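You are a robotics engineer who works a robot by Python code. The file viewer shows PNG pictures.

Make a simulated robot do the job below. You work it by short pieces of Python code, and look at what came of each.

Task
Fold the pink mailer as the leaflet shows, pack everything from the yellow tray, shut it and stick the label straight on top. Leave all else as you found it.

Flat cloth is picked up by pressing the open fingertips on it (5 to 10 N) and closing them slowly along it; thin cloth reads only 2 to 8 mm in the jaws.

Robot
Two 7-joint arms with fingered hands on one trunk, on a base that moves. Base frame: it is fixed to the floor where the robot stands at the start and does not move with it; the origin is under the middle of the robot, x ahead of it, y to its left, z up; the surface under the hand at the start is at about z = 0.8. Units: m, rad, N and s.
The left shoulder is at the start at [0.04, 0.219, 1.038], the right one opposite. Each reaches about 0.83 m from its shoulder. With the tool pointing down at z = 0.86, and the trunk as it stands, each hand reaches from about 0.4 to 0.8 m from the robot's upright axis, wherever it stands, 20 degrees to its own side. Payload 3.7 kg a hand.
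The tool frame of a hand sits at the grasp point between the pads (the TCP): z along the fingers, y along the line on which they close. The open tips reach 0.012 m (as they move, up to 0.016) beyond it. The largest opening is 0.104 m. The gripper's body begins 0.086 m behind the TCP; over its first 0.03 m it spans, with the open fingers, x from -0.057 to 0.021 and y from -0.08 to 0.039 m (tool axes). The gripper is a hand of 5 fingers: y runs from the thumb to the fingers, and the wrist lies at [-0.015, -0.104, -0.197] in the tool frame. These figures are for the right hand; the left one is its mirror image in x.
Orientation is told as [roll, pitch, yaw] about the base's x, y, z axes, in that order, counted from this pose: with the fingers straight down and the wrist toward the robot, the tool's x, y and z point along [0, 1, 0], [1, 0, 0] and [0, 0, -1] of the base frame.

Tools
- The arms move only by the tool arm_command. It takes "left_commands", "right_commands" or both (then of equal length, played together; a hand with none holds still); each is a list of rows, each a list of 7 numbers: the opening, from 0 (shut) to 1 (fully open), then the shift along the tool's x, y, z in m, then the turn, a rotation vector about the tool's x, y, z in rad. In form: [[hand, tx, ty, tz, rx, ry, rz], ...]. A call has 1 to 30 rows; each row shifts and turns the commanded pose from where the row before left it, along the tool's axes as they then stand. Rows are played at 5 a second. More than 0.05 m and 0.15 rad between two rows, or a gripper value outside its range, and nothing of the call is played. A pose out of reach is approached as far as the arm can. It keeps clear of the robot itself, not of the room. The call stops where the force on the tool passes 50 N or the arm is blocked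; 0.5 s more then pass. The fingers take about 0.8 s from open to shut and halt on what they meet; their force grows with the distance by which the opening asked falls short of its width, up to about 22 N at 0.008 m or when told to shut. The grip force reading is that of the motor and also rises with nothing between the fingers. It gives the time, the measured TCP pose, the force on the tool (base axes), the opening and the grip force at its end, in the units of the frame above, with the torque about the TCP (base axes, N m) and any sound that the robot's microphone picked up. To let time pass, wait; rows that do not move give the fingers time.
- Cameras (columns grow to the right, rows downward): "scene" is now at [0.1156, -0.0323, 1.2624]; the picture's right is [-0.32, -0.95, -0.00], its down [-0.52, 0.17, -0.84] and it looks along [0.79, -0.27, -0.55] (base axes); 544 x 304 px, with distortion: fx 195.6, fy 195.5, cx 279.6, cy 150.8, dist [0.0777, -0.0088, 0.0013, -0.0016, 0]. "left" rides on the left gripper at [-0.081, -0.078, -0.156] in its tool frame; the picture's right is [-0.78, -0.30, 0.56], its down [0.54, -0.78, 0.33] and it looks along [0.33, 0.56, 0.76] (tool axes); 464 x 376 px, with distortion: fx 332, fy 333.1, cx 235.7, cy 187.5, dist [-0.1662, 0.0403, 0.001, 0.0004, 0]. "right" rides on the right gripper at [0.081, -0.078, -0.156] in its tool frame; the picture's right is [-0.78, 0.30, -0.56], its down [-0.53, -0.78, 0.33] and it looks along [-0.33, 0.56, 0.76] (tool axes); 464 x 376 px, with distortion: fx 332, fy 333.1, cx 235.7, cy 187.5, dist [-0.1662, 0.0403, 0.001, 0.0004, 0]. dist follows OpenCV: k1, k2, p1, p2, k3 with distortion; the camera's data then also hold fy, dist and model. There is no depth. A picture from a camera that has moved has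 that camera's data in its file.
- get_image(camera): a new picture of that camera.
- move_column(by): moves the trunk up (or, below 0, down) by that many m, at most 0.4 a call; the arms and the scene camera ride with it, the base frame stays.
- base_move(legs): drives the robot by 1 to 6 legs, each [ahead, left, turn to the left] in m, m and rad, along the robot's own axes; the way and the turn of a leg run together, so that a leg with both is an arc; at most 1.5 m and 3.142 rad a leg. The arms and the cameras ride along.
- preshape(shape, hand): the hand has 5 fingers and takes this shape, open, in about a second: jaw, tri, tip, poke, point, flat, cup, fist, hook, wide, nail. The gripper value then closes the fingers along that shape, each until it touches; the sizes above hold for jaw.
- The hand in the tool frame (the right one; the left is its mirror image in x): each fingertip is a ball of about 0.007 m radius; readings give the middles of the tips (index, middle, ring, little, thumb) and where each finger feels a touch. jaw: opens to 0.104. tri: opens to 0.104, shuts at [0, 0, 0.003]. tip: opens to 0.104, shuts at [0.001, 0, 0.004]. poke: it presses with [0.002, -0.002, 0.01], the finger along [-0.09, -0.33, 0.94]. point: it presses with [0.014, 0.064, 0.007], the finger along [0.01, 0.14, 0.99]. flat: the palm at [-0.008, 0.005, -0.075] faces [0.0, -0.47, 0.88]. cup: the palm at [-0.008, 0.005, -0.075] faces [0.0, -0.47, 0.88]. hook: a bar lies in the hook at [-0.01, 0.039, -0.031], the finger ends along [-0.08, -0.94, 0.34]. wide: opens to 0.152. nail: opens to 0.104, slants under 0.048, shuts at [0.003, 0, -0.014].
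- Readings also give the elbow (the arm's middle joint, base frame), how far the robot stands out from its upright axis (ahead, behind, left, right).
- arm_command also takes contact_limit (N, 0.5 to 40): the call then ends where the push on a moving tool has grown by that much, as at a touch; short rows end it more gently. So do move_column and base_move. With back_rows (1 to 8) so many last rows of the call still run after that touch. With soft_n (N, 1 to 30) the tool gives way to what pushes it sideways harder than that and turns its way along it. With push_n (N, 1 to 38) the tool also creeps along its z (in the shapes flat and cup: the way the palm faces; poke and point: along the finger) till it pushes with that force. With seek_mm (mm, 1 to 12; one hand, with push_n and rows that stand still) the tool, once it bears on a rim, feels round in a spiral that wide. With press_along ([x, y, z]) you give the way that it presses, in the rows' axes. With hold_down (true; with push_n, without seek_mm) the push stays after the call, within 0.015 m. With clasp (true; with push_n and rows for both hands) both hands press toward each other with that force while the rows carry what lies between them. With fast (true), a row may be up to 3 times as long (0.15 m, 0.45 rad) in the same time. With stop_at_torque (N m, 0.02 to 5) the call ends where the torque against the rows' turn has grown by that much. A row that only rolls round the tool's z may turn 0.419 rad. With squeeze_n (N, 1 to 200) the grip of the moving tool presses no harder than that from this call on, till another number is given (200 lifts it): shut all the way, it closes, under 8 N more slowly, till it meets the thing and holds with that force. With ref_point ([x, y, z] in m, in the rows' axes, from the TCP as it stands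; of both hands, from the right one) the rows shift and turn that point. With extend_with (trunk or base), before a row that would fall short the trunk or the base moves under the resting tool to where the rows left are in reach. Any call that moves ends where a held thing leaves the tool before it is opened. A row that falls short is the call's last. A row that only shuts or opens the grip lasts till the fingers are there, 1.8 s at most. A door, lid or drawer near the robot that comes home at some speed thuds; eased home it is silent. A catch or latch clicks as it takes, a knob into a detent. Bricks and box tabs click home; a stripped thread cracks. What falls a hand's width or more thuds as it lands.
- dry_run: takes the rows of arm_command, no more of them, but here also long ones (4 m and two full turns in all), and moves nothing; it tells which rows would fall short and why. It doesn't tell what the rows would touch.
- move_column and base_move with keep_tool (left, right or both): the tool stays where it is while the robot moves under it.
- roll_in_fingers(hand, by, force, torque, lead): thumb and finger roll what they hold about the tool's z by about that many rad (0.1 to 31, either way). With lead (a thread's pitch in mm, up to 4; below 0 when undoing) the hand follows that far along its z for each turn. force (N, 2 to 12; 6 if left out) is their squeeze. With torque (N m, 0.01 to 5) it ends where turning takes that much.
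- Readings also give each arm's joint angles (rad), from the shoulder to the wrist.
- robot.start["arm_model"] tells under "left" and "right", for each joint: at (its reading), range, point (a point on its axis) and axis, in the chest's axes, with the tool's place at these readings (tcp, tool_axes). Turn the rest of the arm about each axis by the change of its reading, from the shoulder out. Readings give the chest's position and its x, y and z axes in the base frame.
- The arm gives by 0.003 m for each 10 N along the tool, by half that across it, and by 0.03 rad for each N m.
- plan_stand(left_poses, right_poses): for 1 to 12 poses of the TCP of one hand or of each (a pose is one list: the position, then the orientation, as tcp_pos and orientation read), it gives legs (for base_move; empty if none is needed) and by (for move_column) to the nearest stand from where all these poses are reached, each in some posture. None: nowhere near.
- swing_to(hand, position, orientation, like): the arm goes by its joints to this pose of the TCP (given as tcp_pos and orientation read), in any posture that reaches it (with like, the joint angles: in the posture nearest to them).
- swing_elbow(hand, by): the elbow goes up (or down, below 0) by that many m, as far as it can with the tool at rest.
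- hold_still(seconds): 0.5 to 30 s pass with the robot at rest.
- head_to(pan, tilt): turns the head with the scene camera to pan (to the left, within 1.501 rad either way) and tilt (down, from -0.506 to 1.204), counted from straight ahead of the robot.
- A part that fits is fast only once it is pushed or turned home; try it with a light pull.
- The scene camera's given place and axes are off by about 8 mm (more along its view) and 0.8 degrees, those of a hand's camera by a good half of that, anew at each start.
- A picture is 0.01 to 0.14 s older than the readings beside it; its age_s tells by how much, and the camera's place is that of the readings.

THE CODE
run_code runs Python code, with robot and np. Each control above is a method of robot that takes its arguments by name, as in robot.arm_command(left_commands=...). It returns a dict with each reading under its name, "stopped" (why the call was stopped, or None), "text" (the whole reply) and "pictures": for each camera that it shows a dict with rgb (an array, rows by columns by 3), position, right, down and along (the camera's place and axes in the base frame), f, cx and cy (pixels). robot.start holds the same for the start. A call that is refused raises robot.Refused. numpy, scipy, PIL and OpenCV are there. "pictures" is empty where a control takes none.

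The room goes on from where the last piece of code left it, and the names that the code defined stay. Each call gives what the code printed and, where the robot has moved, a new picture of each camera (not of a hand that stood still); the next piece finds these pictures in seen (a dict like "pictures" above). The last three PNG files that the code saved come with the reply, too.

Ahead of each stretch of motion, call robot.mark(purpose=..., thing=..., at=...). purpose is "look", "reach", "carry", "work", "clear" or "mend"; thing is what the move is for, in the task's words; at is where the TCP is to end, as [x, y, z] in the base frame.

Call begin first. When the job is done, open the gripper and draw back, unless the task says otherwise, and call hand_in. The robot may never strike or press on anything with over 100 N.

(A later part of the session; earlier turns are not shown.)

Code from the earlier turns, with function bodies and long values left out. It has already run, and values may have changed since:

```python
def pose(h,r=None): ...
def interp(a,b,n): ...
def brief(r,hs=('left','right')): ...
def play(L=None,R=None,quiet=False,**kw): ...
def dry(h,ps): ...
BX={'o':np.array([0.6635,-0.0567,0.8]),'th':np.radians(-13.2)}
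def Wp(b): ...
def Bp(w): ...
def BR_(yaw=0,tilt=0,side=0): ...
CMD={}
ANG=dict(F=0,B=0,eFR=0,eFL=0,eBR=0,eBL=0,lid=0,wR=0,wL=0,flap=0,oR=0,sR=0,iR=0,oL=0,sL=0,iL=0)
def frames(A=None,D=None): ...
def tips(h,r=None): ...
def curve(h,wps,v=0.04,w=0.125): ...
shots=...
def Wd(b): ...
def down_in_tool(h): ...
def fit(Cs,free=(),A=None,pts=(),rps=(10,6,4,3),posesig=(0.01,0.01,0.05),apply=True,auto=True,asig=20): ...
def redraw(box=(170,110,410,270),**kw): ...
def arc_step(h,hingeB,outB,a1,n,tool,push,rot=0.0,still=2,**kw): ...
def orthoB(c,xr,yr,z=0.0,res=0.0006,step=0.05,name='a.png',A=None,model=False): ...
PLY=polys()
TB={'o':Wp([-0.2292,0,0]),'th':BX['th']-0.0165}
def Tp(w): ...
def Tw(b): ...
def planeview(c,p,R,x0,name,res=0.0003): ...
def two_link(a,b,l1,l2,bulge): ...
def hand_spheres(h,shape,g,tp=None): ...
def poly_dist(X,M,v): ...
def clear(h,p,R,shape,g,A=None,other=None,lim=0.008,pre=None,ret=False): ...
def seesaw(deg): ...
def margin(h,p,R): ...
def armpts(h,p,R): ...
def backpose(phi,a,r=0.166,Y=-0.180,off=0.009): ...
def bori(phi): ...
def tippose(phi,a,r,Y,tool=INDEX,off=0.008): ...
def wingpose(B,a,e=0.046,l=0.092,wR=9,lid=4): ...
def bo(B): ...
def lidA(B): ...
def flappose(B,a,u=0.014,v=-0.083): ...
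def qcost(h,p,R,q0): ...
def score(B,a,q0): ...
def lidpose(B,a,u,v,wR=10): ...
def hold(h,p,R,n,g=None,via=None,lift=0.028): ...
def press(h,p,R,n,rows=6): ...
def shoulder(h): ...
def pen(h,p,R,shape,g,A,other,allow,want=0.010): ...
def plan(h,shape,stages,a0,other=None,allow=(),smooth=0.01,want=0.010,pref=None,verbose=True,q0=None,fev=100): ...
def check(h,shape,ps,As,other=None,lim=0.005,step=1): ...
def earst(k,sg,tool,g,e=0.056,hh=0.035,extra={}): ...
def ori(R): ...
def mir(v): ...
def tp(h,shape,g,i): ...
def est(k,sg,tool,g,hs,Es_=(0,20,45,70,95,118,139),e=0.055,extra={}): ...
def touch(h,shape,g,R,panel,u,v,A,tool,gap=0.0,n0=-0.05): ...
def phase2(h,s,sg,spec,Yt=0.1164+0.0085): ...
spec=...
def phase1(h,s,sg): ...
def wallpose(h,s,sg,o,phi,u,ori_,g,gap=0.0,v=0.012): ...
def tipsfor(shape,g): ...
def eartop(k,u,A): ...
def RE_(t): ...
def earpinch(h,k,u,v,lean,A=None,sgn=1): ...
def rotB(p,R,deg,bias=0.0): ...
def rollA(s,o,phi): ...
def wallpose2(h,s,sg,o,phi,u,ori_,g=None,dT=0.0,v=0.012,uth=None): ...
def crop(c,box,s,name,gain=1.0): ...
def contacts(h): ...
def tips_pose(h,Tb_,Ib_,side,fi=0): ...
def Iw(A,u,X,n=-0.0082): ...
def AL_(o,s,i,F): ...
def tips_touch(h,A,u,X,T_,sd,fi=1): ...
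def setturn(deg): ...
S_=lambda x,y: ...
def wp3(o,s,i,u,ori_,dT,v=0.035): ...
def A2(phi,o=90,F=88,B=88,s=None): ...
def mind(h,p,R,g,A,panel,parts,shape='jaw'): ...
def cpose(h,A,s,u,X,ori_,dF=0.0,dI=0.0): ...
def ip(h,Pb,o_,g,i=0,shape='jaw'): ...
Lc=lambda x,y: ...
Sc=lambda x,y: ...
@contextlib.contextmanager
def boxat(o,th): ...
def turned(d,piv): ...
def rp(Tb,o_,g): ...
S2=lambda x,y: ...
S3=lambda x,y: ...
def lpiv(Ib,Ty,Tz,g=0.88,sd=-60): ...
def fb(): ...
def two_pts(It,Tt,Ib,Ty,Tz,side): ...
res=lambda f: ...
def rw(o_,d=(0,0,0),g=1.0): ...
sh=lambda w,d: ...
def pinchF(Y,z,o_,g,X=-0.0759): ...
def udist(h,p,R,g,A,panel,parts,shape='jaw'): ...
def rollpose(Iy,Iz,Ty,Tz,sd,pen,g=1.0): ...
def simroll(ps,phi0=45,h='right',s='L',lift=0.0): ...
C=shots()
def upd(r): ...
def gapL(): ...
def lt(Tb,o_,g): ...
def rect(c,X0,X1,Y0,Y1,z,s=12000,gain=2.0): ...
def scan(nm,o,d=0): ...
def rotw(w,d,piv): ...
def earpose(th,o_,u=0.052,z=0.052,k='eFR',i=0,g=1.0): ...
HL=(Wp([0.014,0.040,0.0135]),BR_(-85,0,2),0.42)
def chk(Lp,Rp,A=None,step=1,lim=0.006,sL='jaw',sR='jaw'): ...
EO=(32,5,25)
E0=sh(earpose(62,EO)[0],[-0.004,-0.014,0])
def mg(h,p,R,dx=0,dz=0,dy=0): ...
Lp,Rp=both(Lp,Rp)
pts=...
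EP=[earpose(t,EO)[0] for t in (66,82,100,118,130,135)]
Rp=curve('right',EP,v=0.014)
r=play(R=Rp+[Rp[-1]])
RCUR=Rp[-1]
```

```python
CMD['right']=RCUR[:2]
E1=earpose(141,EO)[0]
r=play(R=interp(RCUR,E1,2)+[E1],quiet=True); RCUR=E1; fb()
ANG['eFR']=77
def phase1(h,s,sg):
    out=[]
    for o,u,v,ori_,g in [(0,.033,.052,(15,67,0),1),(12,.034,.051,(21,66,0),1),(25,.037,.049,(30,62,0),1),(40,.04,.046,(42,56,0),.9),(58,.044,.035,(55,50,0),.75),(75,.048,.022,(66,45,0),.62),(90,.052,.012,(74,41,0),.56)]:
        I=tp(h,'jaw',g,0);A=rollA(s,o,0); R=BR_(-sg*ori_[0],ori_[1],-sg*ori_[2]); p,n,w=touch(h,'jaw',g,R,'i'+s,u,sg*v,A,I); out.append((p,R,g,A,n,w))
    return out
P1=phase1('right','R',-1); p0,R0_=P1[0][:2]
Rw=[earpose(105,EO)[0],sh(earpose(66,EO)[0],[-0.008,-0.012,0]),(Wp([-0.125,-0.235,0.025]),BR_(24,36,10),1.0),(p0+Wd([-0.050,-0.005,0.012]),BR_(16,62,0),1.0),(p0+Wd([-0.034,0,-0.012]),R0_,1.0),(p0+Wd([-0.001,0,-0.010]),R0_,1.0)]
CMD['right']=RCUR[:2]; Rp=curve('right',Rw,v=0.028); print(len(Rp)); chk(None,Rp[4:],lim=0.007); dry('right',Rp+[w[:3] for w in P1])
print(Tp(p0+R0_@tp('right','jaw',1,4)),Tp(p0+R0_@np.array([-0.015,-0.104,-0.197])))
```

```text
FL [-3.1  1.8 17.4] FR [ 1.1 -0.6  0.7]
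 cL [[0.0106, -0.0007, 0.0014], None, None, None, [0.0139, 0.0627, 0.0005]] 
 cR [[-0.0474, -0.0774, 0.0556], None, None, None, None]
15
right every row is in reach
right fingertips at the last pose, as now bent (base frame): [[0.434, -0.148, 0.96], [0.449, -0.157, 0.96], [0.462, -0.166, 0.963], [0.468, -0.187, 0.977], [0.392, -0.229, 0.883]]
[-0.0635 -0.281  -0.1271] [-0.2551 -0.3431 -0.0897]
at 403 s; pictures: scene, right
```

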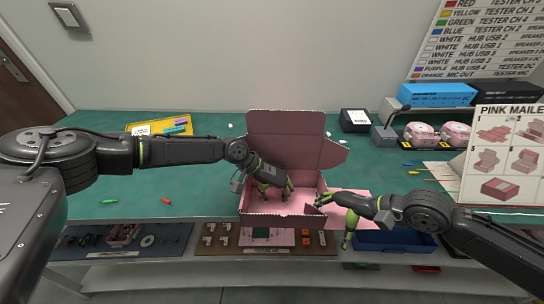

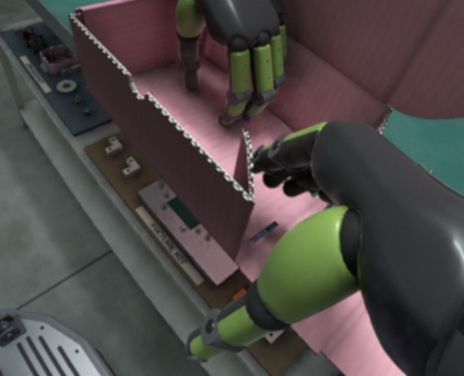

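```python
CMD['right']=RCUR[:2]
E2=earpose(152,(35,2,20))[0]; print(clear('right',*E2[:2],'jaw',1.0,A={'eFR':152}))
r=play(R=interp(RCUR,E2,3),contact_limit=4); fb()
Rw=[earpose(135,EO)[0]]+Rw
Rp=curve('right',Rw,v=0.028)
robot.mark(purpose='reach',thing='right side wall of the pink mailer',at=Rw[-1][0].tolist())
r=play(R=Rp); RCUR=Rp[-1]; fb()
shots(box=(170,100,410,260))
```

```text
index3/eFR- -0, index2/eFR- 1
t 404.0 stopped: None
  right [ 0.3501 -0.1281  0.8574] [ 0.351 -0.037  0.345] F [0.9, -0.5, -0.1] T [0.03, -0.03, -0.08] w 0.1004 ff 0.3
  > left_still pressing with: 18
  > left_touch: [[-0.0097, 0.0291, 0.0121], -, -, -, [-0.0029, -0.0328, 0.012]]
  > right_touch: [[0.0105, 0.054, 0.0051], -, -, -, -]
  > right joints allow a turn about the tool's z of: [2.094, -3.665]
FL [-3.3  3.1 16.1] FR [ 1.  -0.3 -0.1]
 cL [[0.0089, 0.0011, 0.0007], None, None, None, [0.0133, 0.0632, 0.0008]] 
 cR [[-0.057, -0.0712, 0.0563], None, None, None, None]
t 408.5 stopped: None
  right [ 0.3308 -0.2697  0.7207] [ 0.005 -1.17   0.003] F [0.0, 0.4, 0.1] T [-0.01, 0.0, 0.01] w 0.1035 ff 0.0
  > left_still pressing with: 18
  > left_touch: [[-0.0098, 0.031, 0.0118], -, -, -, [-0.0043, -0.0345, 0.0119]]
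  > right joints allow a turn about the tool's z of: [2.443, -2.094]
FL [-1.5  2.  17.3] FR [-0.1  0.4  0.1]
 cL [[0.0091, -0.0014, 0.0013], None, None, None, [0.0119, 0.0643, 0.0011]] 
 cR None
at 408 s; pictures: scene, right, a.png, b.png, c.png
```

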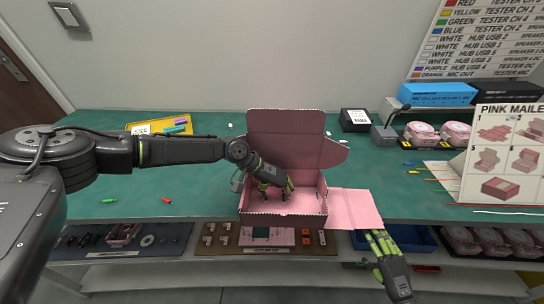

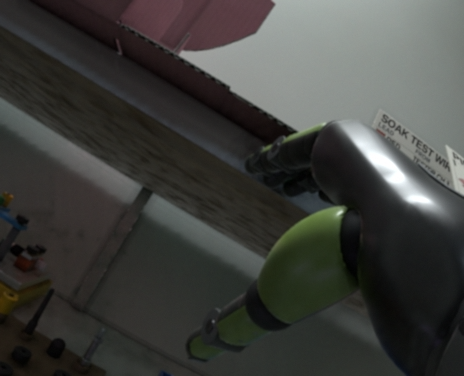

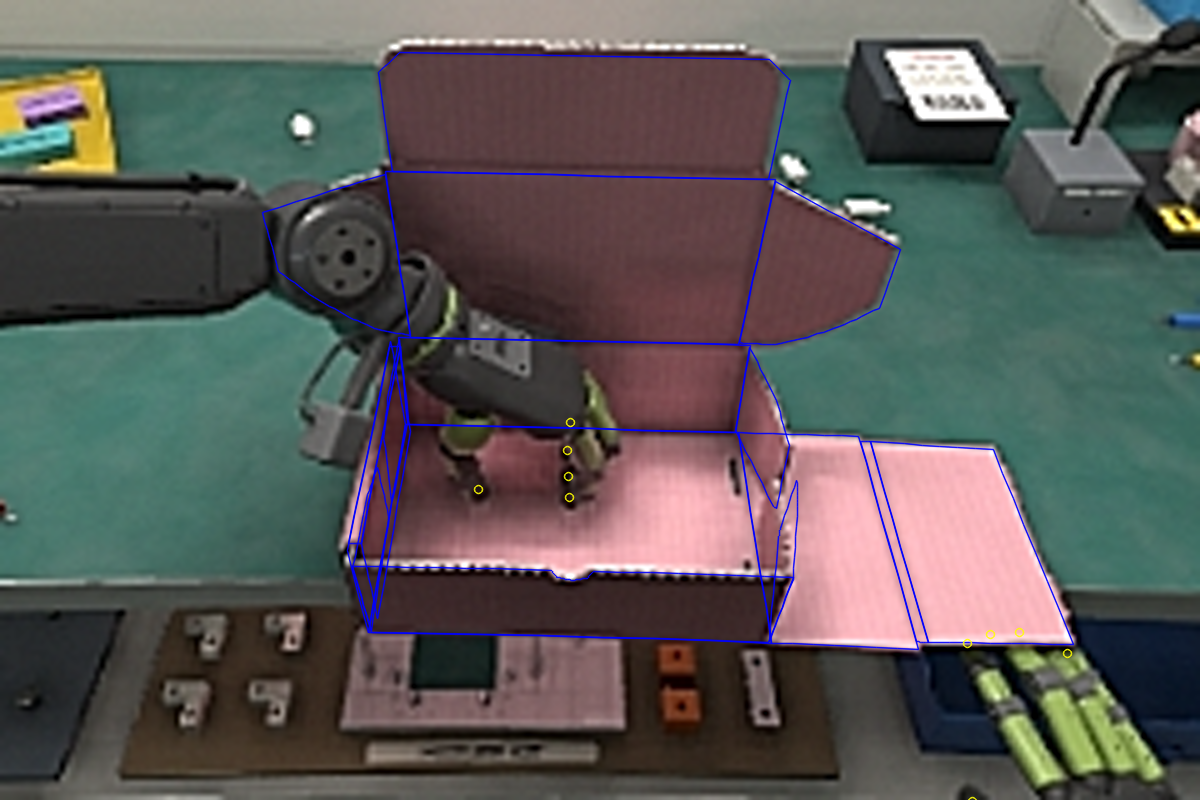

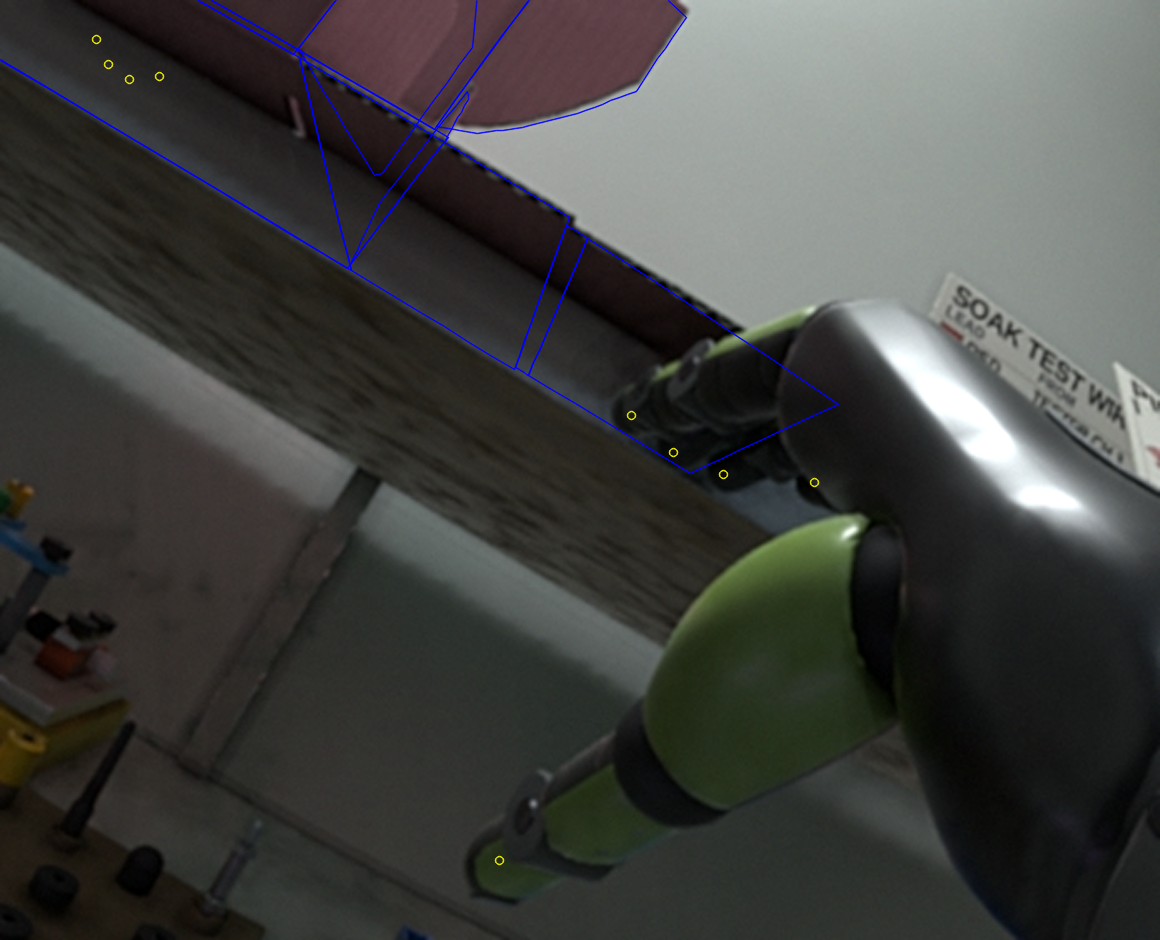

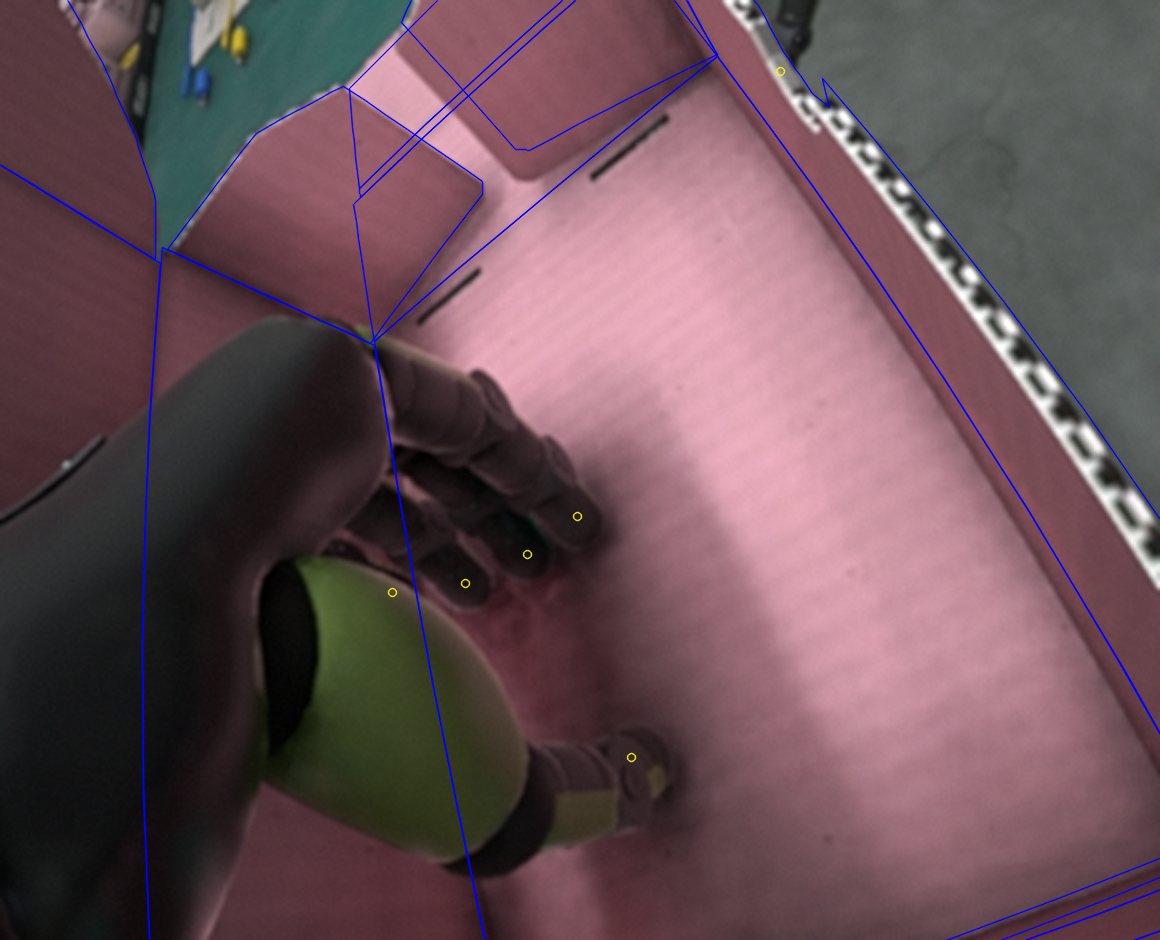

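```python
ANG['eFR']=86
pl,Rl=pose('left'); I0=Bp(tips('left')[0]); print(ori(Rl),I0)
def lidpush(w,h='left',shape='jaw'):
    S,rr,nm=hand_spheres(h,shape,w[2]); XB=Bp(w[0]+S@w[1].T)
    for la in np.arange(10,-45,-1.):
        F=frames({'lid':la}); best=(1,None)
        for k in('lid','wL','flap'):
            d,sd=poly_dist(XB,F[k],PLY[k]); e=np.where((d-rr<0.0012)|((sd<0)&(d<0.06)&(np.abs(np.abs((np.linalg.inv(F[k])@np.c_[XB,np.ones(len(XB))].T)[2])-d)<1e-4)),-1,d-rr)
            if e.min()<best[0]: best=(e.min(),nm[e.argmin()]+'/'+k)
        if best[0]>0: return la,best
for o_ in [(-88,0,2),(-88,-2,-8),(-88,-2,12),(-100,-3,2),(-110,-3,2),(-115,-3,2),(-110,-3,8)]:
    w=ip('left',[I0[0],I0[1],0.009],o_,0.42); la=lidpush(w); print(o_,la,margin('left',*w[:2]),clear('left',*w[:2],'jaw',0.42,A={'lid':la[0]},lim=0.007))
def wallwing(la,wr=15):
    out=[]
    for o,phi in [(55,0),(62,0),(70,0),(80,0),(90,0),(70,25),(80,25),(80,45),(90,30),(90,60),(90,90)]:
        F=frames({**rollA('R',o,phi),'lid':la,'wR':wr}); u=np.linspace(0,0.0815,20); E=(F['iR']@np.c_[u,0.0715-u*0.003/0.0815,0*u,1+0*u].T)[:3].T
        m=[]
        for k in('wR','lid'):
            d,sd=poly_dist(E,F[k],PLY[k]); loc=(np.linalg.inv(F[k])@np.c_[E,np.ones(len(E))].T)[2]; inside=np.abs(np.abs(loc)-d)<1e-4; m.append(np.where(inside,loc,d).min())
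        out.append(round(min(m)*1000))
    return out
for la in (9,0,-5,-10): print(la,wallwing(la))
```

```text
[-87.6112   0.2865   2.0054] [0.0123 0.0006 0.0094]
(-88, 0, 2) (np.float64(6.0), (np.float64(0.0030052034259703472), 'motor/wL')) 0.82 middle3/base+ -0, index3/base+ 0, thumb3/base+ 1, middle3/table 2, index3/table 2, motor/wL+ 2, thumb3/table 3, ring3/base+ 5, ring3/table 7
Traceback (most recent call last):
  File "code221", line 12, in <module>
    w=ip('left',[I0[0],I0[1],0.009],o_,0.42); la=lidpush(w); print(o_,la,margin('left',*w[:2]),clear('left',*w[:2],'jaw',0.42,A={'lid':la[0]},lim=0.007))
                                                                                                                                       ~~^^^
TypeError: 'NoneType' object is not subscriptable
at 408 s; pictures: none, as the robot has not moved
```

```python
def lidpush(w,h='left',shape='jaw'):
    S,rr,nm=hand_spheres(h,shape,w[2]); XB=Bp(w[0]+S@w[1].T); m=XB[:,2]>0.085; XB,rr,nm=XB[m],rr[m],nm[m]
    last=None
    for la in np.arange(-50,11,1.):
        F=frames({'lid':la}); best=(1,None)
        for k in('lid','wL','flap'):
            d,sd=poly_dist(XB,F[k],PLY[k]); e=d-rr-0.0012
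            if e.min()<best[0]: best=(e.min(),nm[e.argmin()]+'/'+k)
        if best[0]<0: return la,best[1]
    return la,None
for o_ in [(-88,0,2),(-88,-2,-8),(-88,-2,12),(-100,-3,2),(-110,-3,2),(-115,-3,2),(-110,-3,8)]:
    w=ip('left',[I0[0],I0[1],0.009],o_,0.42); la=lidpush(w); print(o_,la,margin('left',*w[:2]),clear('left',*w[:2],'jaw',0.42,A={'lid':la[0]},lim=0.007))
def wallwing(la,wr=15):
    out=[]
    for o,phi in [(55,0),(62,0),(70,0),(80,0),(90,0),(70,25),(80,25),(80,45),(90,30),(90,60),(90,90)]:
        F=frames({**rollA('R',o,phi),'lid':la,'wR':wr}); u=np.linspace(0,0.0815,20); E=(F['iR']@np.c_[u,0.0715-u*0.003/0.0815,0*u,1+0*u].T)[:3].T
        m=[]
        for k in('wR','lid'):
            d,sd=poly_dist(E,F[k],PLY[k]); loc=(np.linalg.inv(F[k])@np.c_[E,np.ones(len(E))].T)[2]; inside=np.abs(np.abs(loc)-d)<1e-4; m.append(np.where(inside,loc,d).min())
        out.append(round(min(m)*1000))
    return out
for la in (9,0,-5,-10): print(la,wallwing(la))
```

```text
(-88, 0, 2) (np.float64(7.0), 'motor/wL') 0.82 middle3/base+ -0, motor/wL+ -0, index3/base+ 0, thumb3/base+ 1, middle3/table 2, index3/table 2, thumb3/table 3, ring3/base+ 5, motor/lid+ 6, ring3/table 7
(-88, -2, -8) (np.float64(-50.0), 'palm/lid') 0.65 palm/B+ -4, palm/lid+ -4, middle3/base+ -3, middle3/table -1, little1/B+ -1, little1/lid+ -1, ring3/base+ -1, index3/base+ 0, ring3/table 1, little2/B+ 2, thumb3/base+ 2, index3/table 2, little1/lid- 2, thumb3/table 4, little3/B+ 5
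(-88, -2, 12) (np.float64(10.0), None) 0.85 index3/base+ 0, index3/table 2, middle3/base+ 3, thumb3/base+ 4, middle3/table 5, thumb3/table 6
(-100, -3, 2) (np.float64(-4.0), 'motor/wL') 0.70 motor/wL+ -1, middle3/base+ -0, index3/base+ 0, motor/lid+ 1, middle3/table 2, index3/table 2, motor/flap+ 3, thumb3/base+ 4, ring3/base+ 5, thumb3/table 6, ring3/table 7, palm/lid+ 7
(-110, -3, 2) (np.float64(-13.0), 'motor/wL') 0.61 middle3/base+ -0, motor/wL+ -0, motor/lid+ -0, index3/base+ 0, middle3/table 2, index3/table 2, motor/flap+ 3, thumb3/base+ 4, ring3/base+ 5, thumb3/table 6, palm/lid+ 6, ring3/table 7
(-115, -3, 2) (np.float64(-17.0), 'motor/lid') 0.57 motor/lid+ -0, motor/wL+ -0, middle3/base+ -0, index3/base+ 0, middle3/table 2, index3/table 2, motor/flap+ 3, thumb3/base+ 4, ring3/base+ 5, thumb3/table 6, palm/lid+ 6, ring3/table 7
(-110, -3, 8) (np.float64(-4.0), 'motor/wL') 0.72 motor/wL+ -1, index3/base+ 0, motor/lid+ 0, middle3/base+ 2, index3/table 2, motor/flap+ 3, middle3/table 3, thumb3/base+ 5, thumb3/table 6
9 [31, 15, -11, -4, 4, -1, 4, 4, 7, 8, 9]
0 [31, 12, 1, 5, 9, 3, 6, 6, 9, 9, 10]
-5 [32, 13, 4, 6, 9, 5, 6, 7, 10, 10, 10]
-10 [33, 16, 7, 7, 10, 7, 7, 8, 10, 10, 10]
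at 408 s; pictures: none, as the robot has not moved
```

```python
CMD['left']=None
p,R=pose('left'); It=tp('left','jaw',0.42,0); Ib=Bp(p+R@It)
a0=(p,R,0.42); ws=[ip('left',Ib,o_,0.42) for o_ in [(-89,-3,3),(-94,-3,3),(-99,-3,3),(-104,-3,3),(-109,-3,3),(-113,-2.5,3),(-113,0,3)]]
dry('left',ws)
robot.mark(purpose='work',thing='pink mailer lid (lean it back) and base hold',at=ws[-1][0].tolist())
r=play(L=ws,push_n=10,press_along=down_in_tool('left'),hold_down=True,quiet=True); brief(r,['left'])
p2,R2=pose('left'); r=play(L=[(p2,R2,0.42)]*4,push_n=18,press_along=down_in_tool('left'),hold_down=True,quiet=True); LCUR=(*pose('left'),0.42); fb(); print(Bp(tips('left')).round(4),ori(pose('left')[1]))
ANG['lid']=-10
shots(box=(170,100,410,260))
```

```text
left every row is in reach
left fingertips at the last pose, as now bent (base frame): [[0.482, -0.046, 0.8], [0.495, -0.057, 0.801], [0.509, -0.067, 0.805], [0.518, -0.077, 0.818], [0.523, -0.003, 0.801]]
t 410.4 stopped: None
  left [ 0.5049 -0.0281  0.8157] [ 0.05   0.    -2.228] F [1.1, -2.1, 9.6] T [-0.09, 0.14, 0.04] w 0.0435 ff 0.1
  > left_still pressing with: 10
  > left_touch: [[-0.01, 0.0319, 0.0114], -, -, -, [-0.0036, -0.0341, 0.0114]]
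  > left joints allow a turn about the tool's z of: [1.745, -0.698]
FL [ 1.6 -1.  18.1] FR [ 0.  0. -1.]
 cL [[0.0094, -0.0016, 0.0012], None, None, None, [0.039, 0.0542, 0.0015]] 
 cR None
[[ 0.0126 -0.0018  0.0094]
 [ 0.0281 -0.0081  0.0101]
 [ 0.044  -0.0151  0.0154]
 [ 0.0553 -0.0217  0.0284]
 [ 0.0416  0.0494  0.0111]] [-113.1651    0.2865    2.9221]
at 412 s; pictures: scene, left, a.png, b.png, c.png
```

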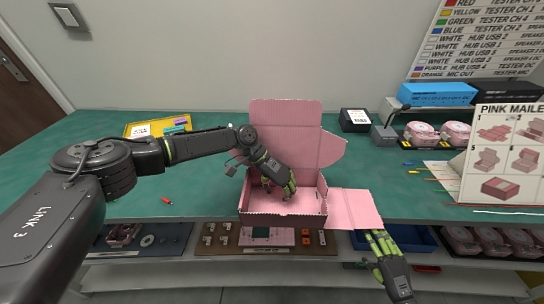

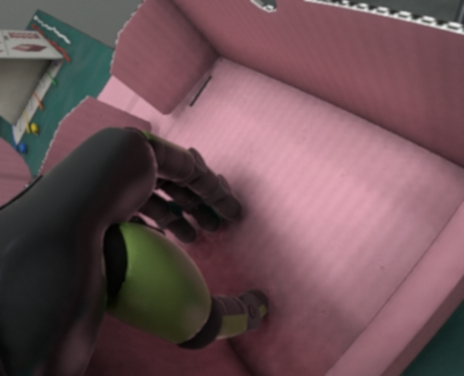

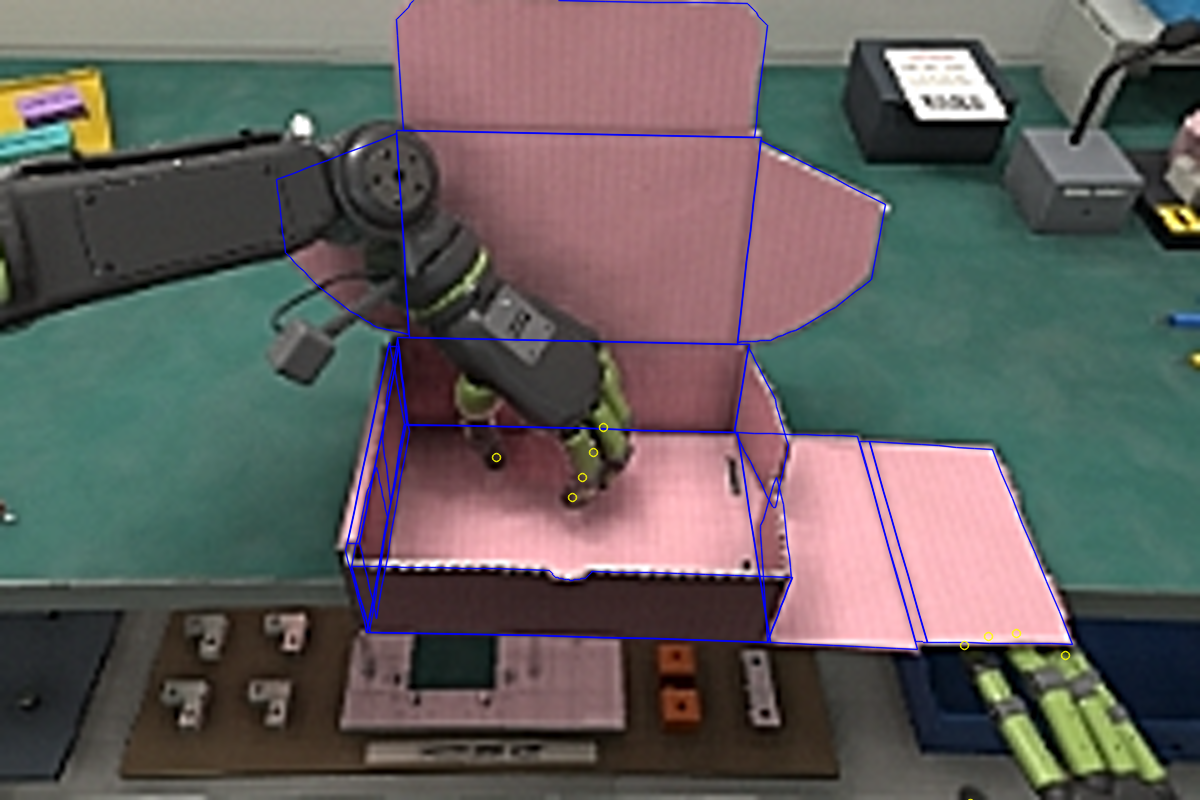

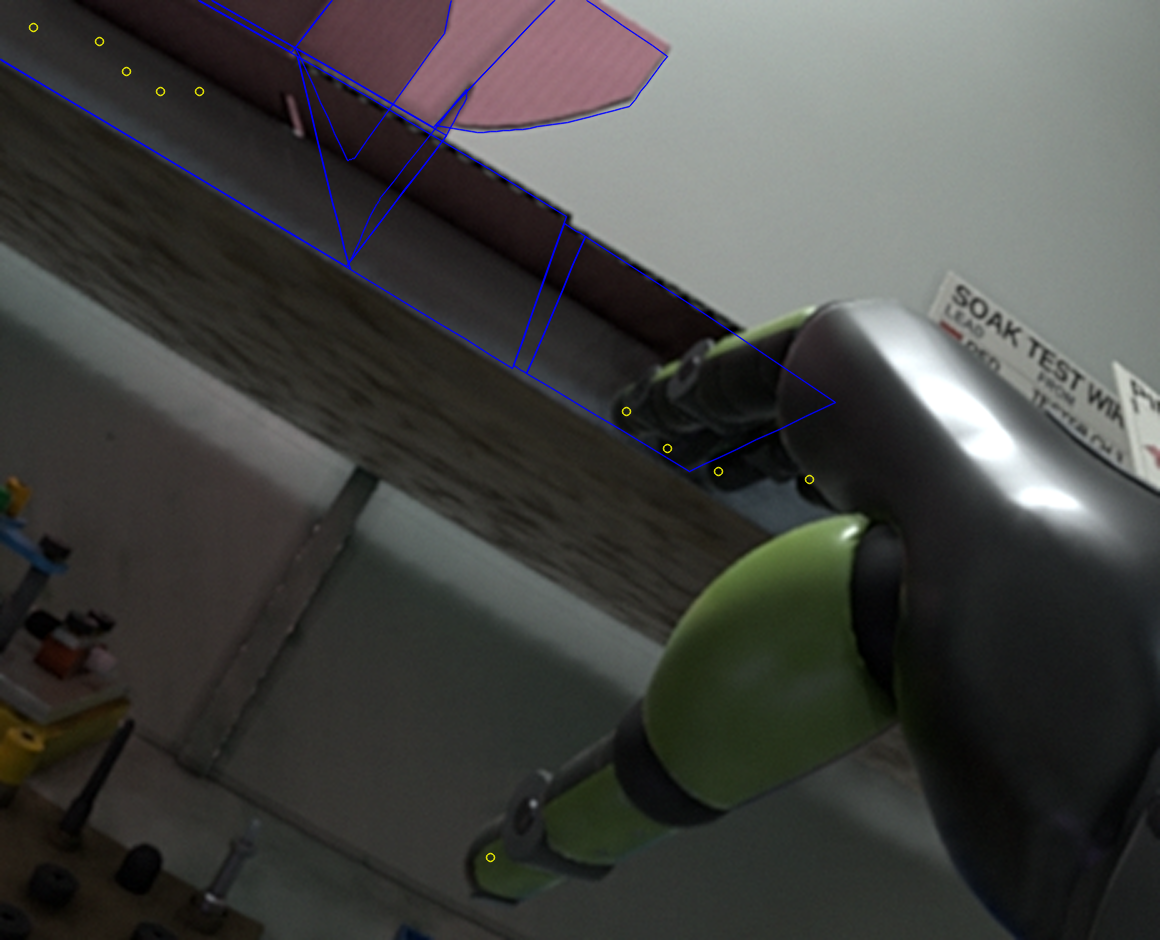

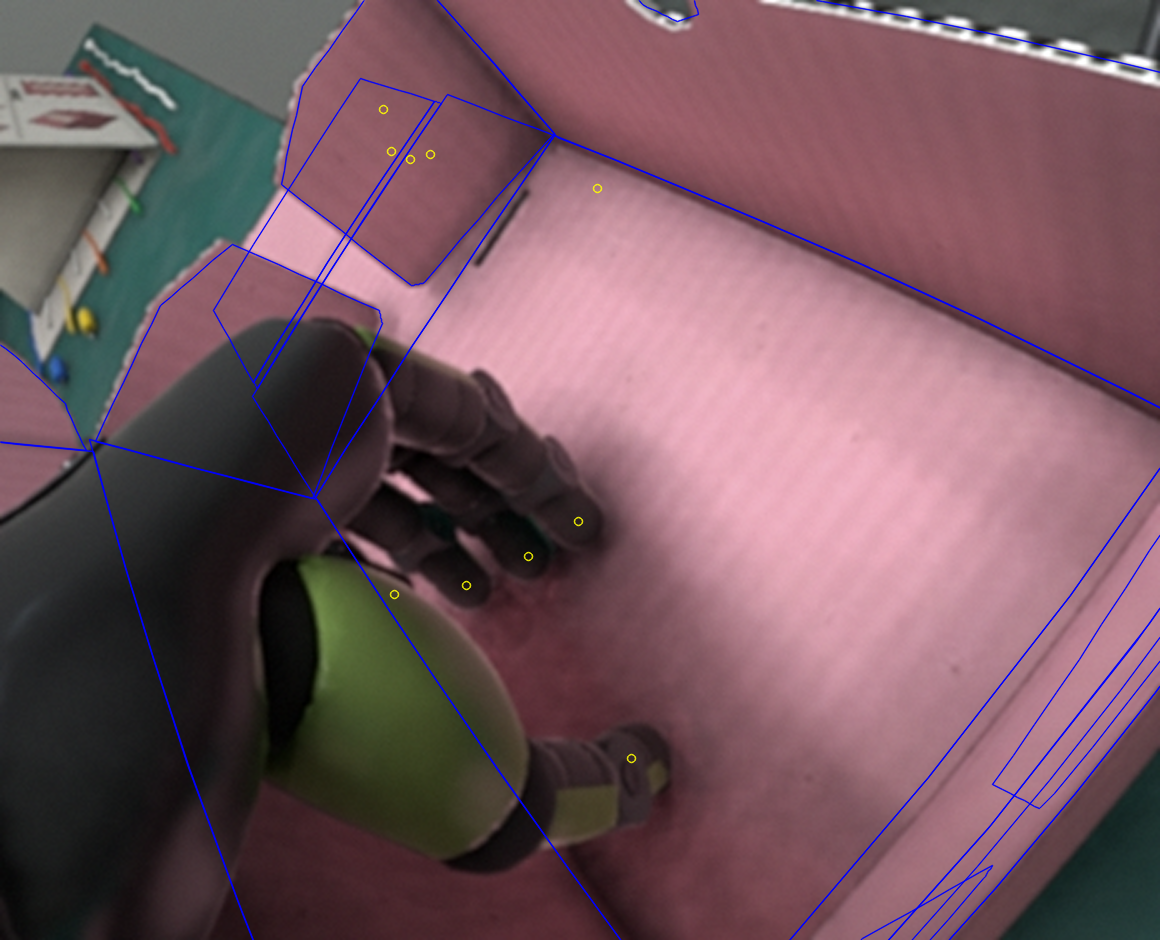

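```python
CMD['right']=RCUR[:2]
Rp=curve('right',[w[:3] for w in P1[:5]],v=0.018); print(len(Rp)); 
robot.mark(purpose='work',thing='right side wall of the pink mailer',at=P1[-1][0].tolist())
r=play(R=Rp); RCUR=Rp[-1]; fb()
shots(A=P1[4][3],box=(170,100,410,260))
```

```text
10
t 414.7 stopped: None
  right [ 0.3649 -0.2496  0.8782] [ 0.009 -0.875  0.694] F [0.5, -0.9, -0.3] T [0.02, 0.02, -0.04] w 0.077 ff 0.0
  > left_still pressing with: 18
  > left_touch: [[-0.0103, 0.0297, 0.0114], -, -, -, [-0.0048, -0.0337, 0.0117]]
  > right_touch: [[0.0099, 0.0544, 0.003], -, -, -, -]
  > right joints allow a turn about the tool's z of: [0.698, -4.363]
FL [-0.2 -1.9 18.3] FR [ 0.7 -0.7 -0.3]
 cL [[0.0085, -0.001, 0.0016], None, None, None, [0.0386, 0.0551, 0.0012]] 
 cR [[-0.0363, -0.1892, 0.1162], None, None, None, None]
at 415 s; pictures: scene, right, a.png, b.png, c.png
```

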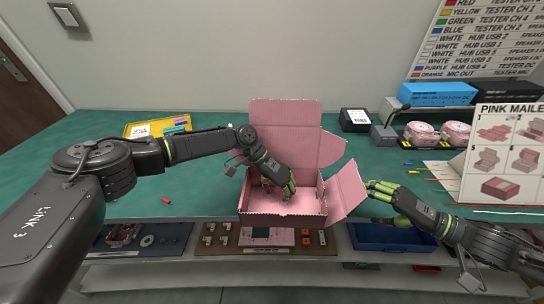

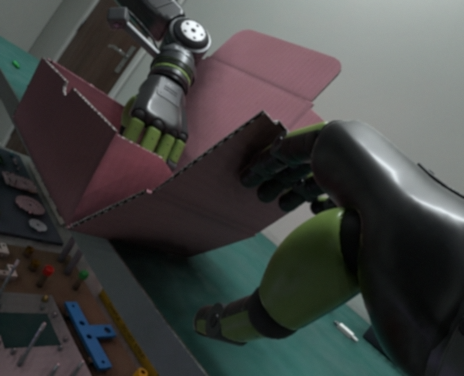

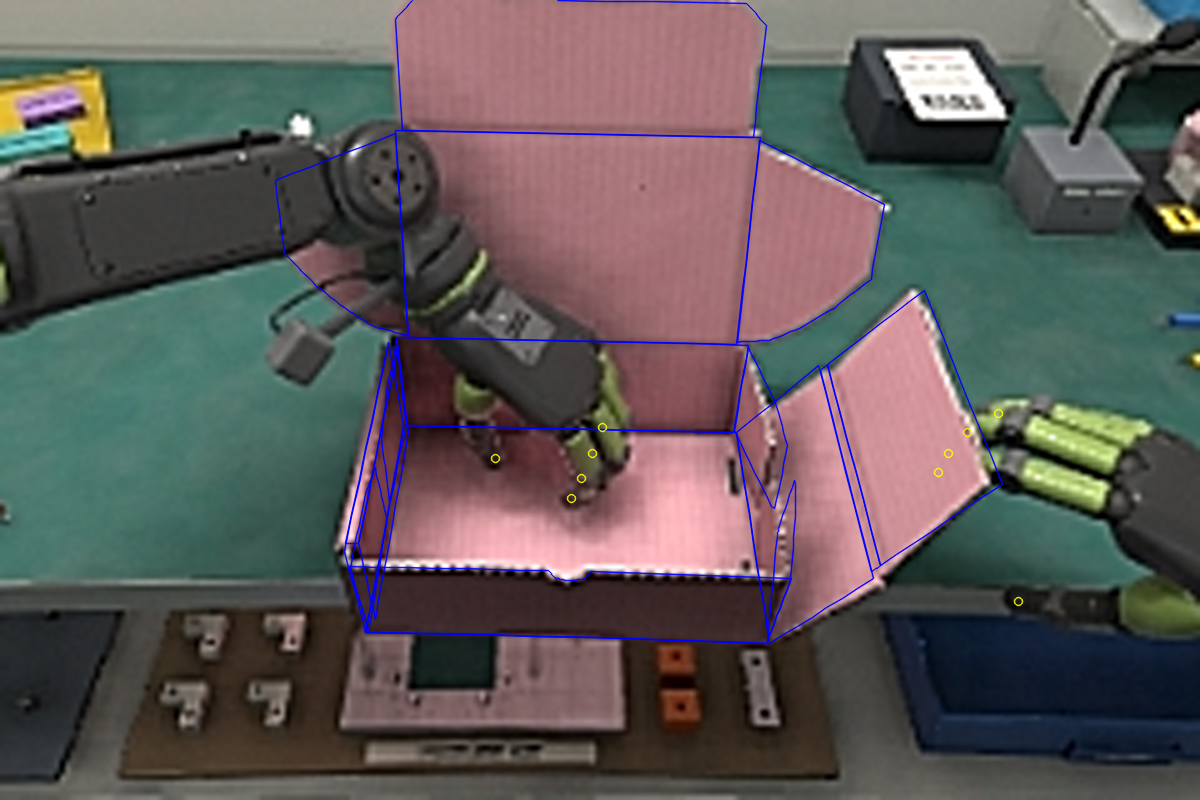

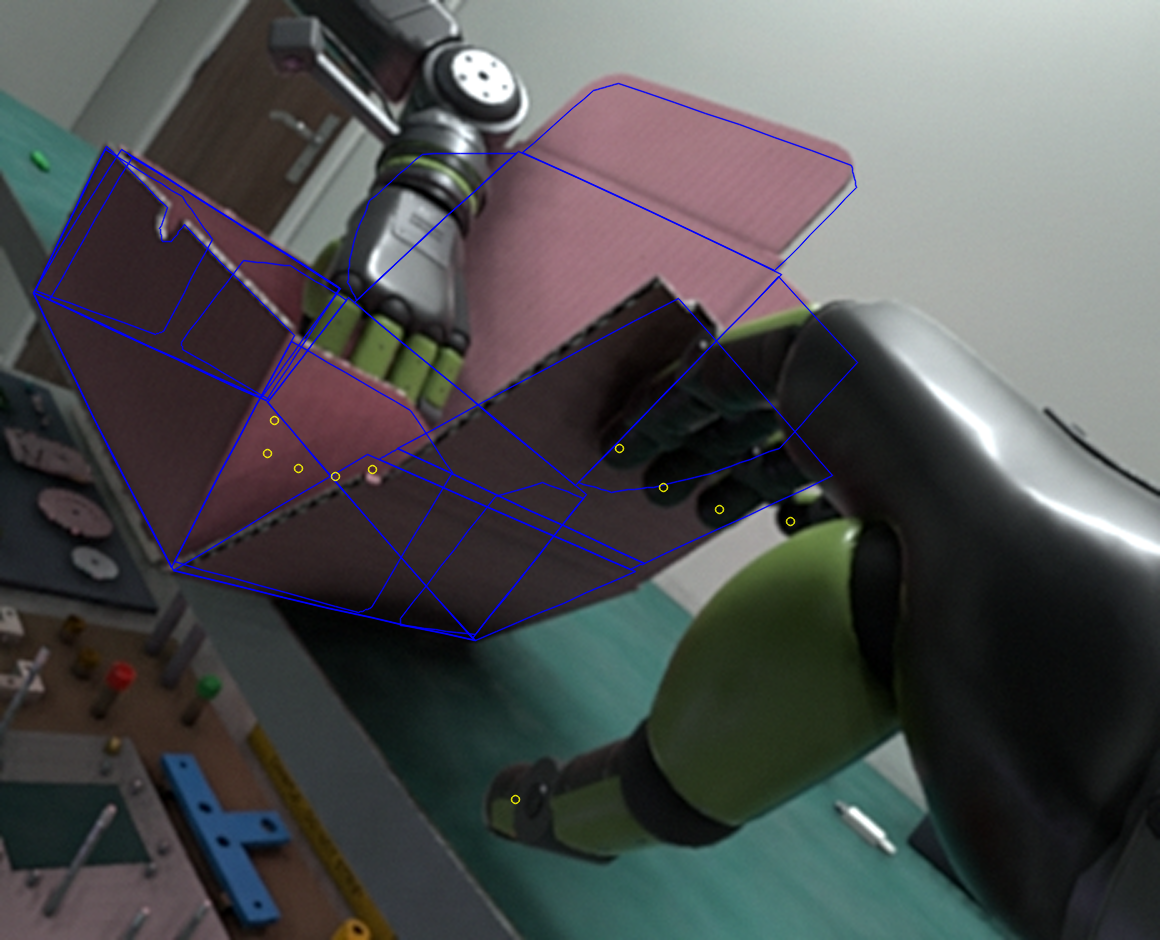

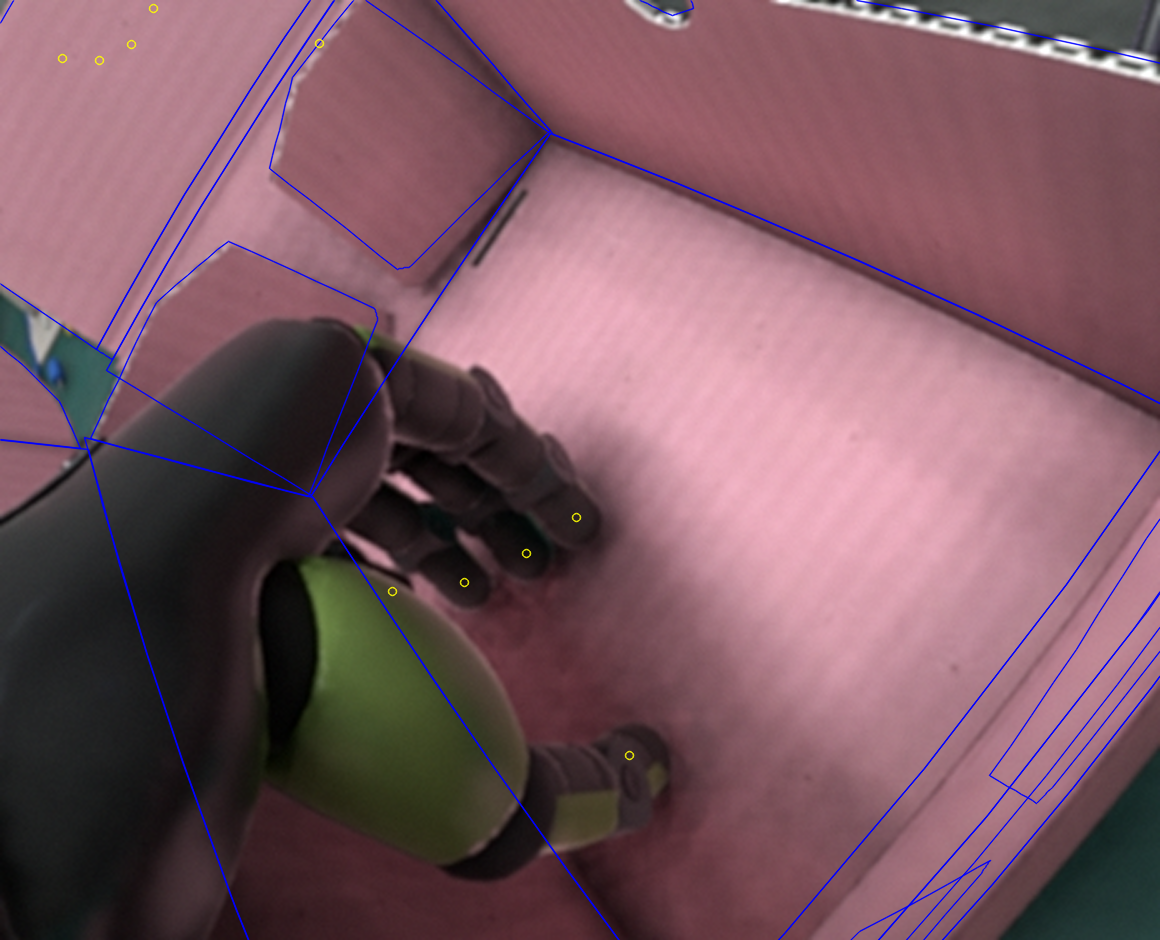

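```python
P2=phase2('right','R',-1,spec)
CMD['right']=RCUR[:2]
Rp=curve('right',[w[:3] for w in P1[5:]+P2[:2]],v=0.014); print(len(Rp))
for w in P1[5:]+P2: print(w[3]['sR']*2,Bp(w[0]+w[1]@tp('right','jaw',w[2],0)).round(3),Bp(w[0]+w[1]@tp('right','jaw',w[2],4)).round(3),round(w[2],2),clear('right',*w[:2],'jaw',w[2],A=w[3],other=(*LCUR[:2],'jaw',0.42),lim=0.004),'| L:',', '.join(s for s in clear('left',*LCUR[:2],'jaw',0.42,A=w[3],lim=0.015).split(', ') if 'iR' in s))
r=play(R=Rp); RCUR=Rp[-1]; fb()
shots(A=P2[1][3],box=(170,100,410,260))
```

```text
10
0.0 [-0.022 -0.159  0.132] [-0.04  -0.214  0.076] 0.62 index3/iR- -0, index2/iR- 1 | L: 
0.0 [-0.012 -0.124  0.143] [-0.022 -0.179  0.095] 0.56 index3/iR- -0, index2/iR- 3, middle3/iR- 4 | L: 
22.0 [-0.012 -0.103  0.142] [-0.017 -0.159  0.097] 0.55 index3/iR- -0, middle3/iR- 2 | L: 
45.0 [-0.012 -0.082  0.132] [-0.013 -0.142  0.089] 0.56 index3/iR- -0, middle3/iR- 0 | L: 
68.0 [-0.012 -0.067  0.116] [-0.01  -0.129  0.078] 0.55 middle3/iR- -0, index3/iR- 0 | L: palm/iR+ 14
90.0 [-0.012 -0.06   0.097] [-0.008 -0.127  0.063] 0.58 middle3/iR- -0, index3/iR- 1, thumb3/oR- 2 | L: little1/iR+ 1, little1/iR- 4, palm/iR- 4, ring1/iR+ 4, ring1/iR- 7, middle1/iR+ 11, middle1/iR- 12, little2/iR+ 14
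112.0 [-0.012 -0.06   0.076] [-0.007 -0.126  0.052] 0.53 middle3/iR- -0, index3/iR- 1, thumb3/oR- 1, thumb3/eFR- 3, ring3/iR- 4 | L: little2/iR- -5, little2/iR+ -3, ring1/iR- -2, ring2/iR- -1, little1/iR- 1, ring2/iR+ 3, little3/iR+ 7, middle1/iR+ 7, middle1/iR- 7, middle2/iR+ 8, index1/iR- 14
135.0 [-0.012 -0.068  0.055] [-0.006 -0.125  0.043] 0.42 middle3/iR- -0, index3/iR- 0, thumb3/oR- 0, thumb3/eFR- 3, ring3/iR- 3, little2/other little1 23 | L: little2/iR- 14
157.0 [-0.012 -0.082  0.041] [-0.006 -0.125  0.037] 0.27 middle3/iR- -0, thumb3/oR- 0, index3/iR- 0, ring3/iR- 2, thumb3/eFR- 2, thumb2/oR- 3 | L: 
170.0 [-0.012 -0.093  0.035] [-0.006 -0.125  0.035] 0.16 middle3/iR- -0, index3/iR- -0, thumb3/oR- 0, ring3/iR- 1, thumb3/eFR- 2, thumb2/oR- 3, little3/iR- 4 | L: 
t 417.2 stopped: None
  right [ 0.4313 -0.1521  0.9144] [ 0.    -0.651  1.194] F [0.1, -1.8, 1.6] T [0.05, -0.02, -0.01] w 0.0582 ff 0.2
  > left_still pressing with: 18
  > left_touch: [[-0.0103, 0.03, 0.0116], -, -, -, [-0.0037, -0.0328, 0.0109]]
  > right_touch: [[0.0102, 0.0395, 0.0124], -, -, -, -]
  > right joints allow a turn about the tool's z of: [0.524, -5.236]
FL [-0.1 -0.9 16.6] FR [ 0.6 -1.7  1.6]
 cL [[0.0089, -0.0015, 0.0016], None, None, None, [0.0398, 0.0536, 0.0022]] 
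 cR [[-0.0158, -0.0741, 0.1265], None, None, None, None]
at 417 s; pictures: scene, right, a.png, b.png, c.png
```

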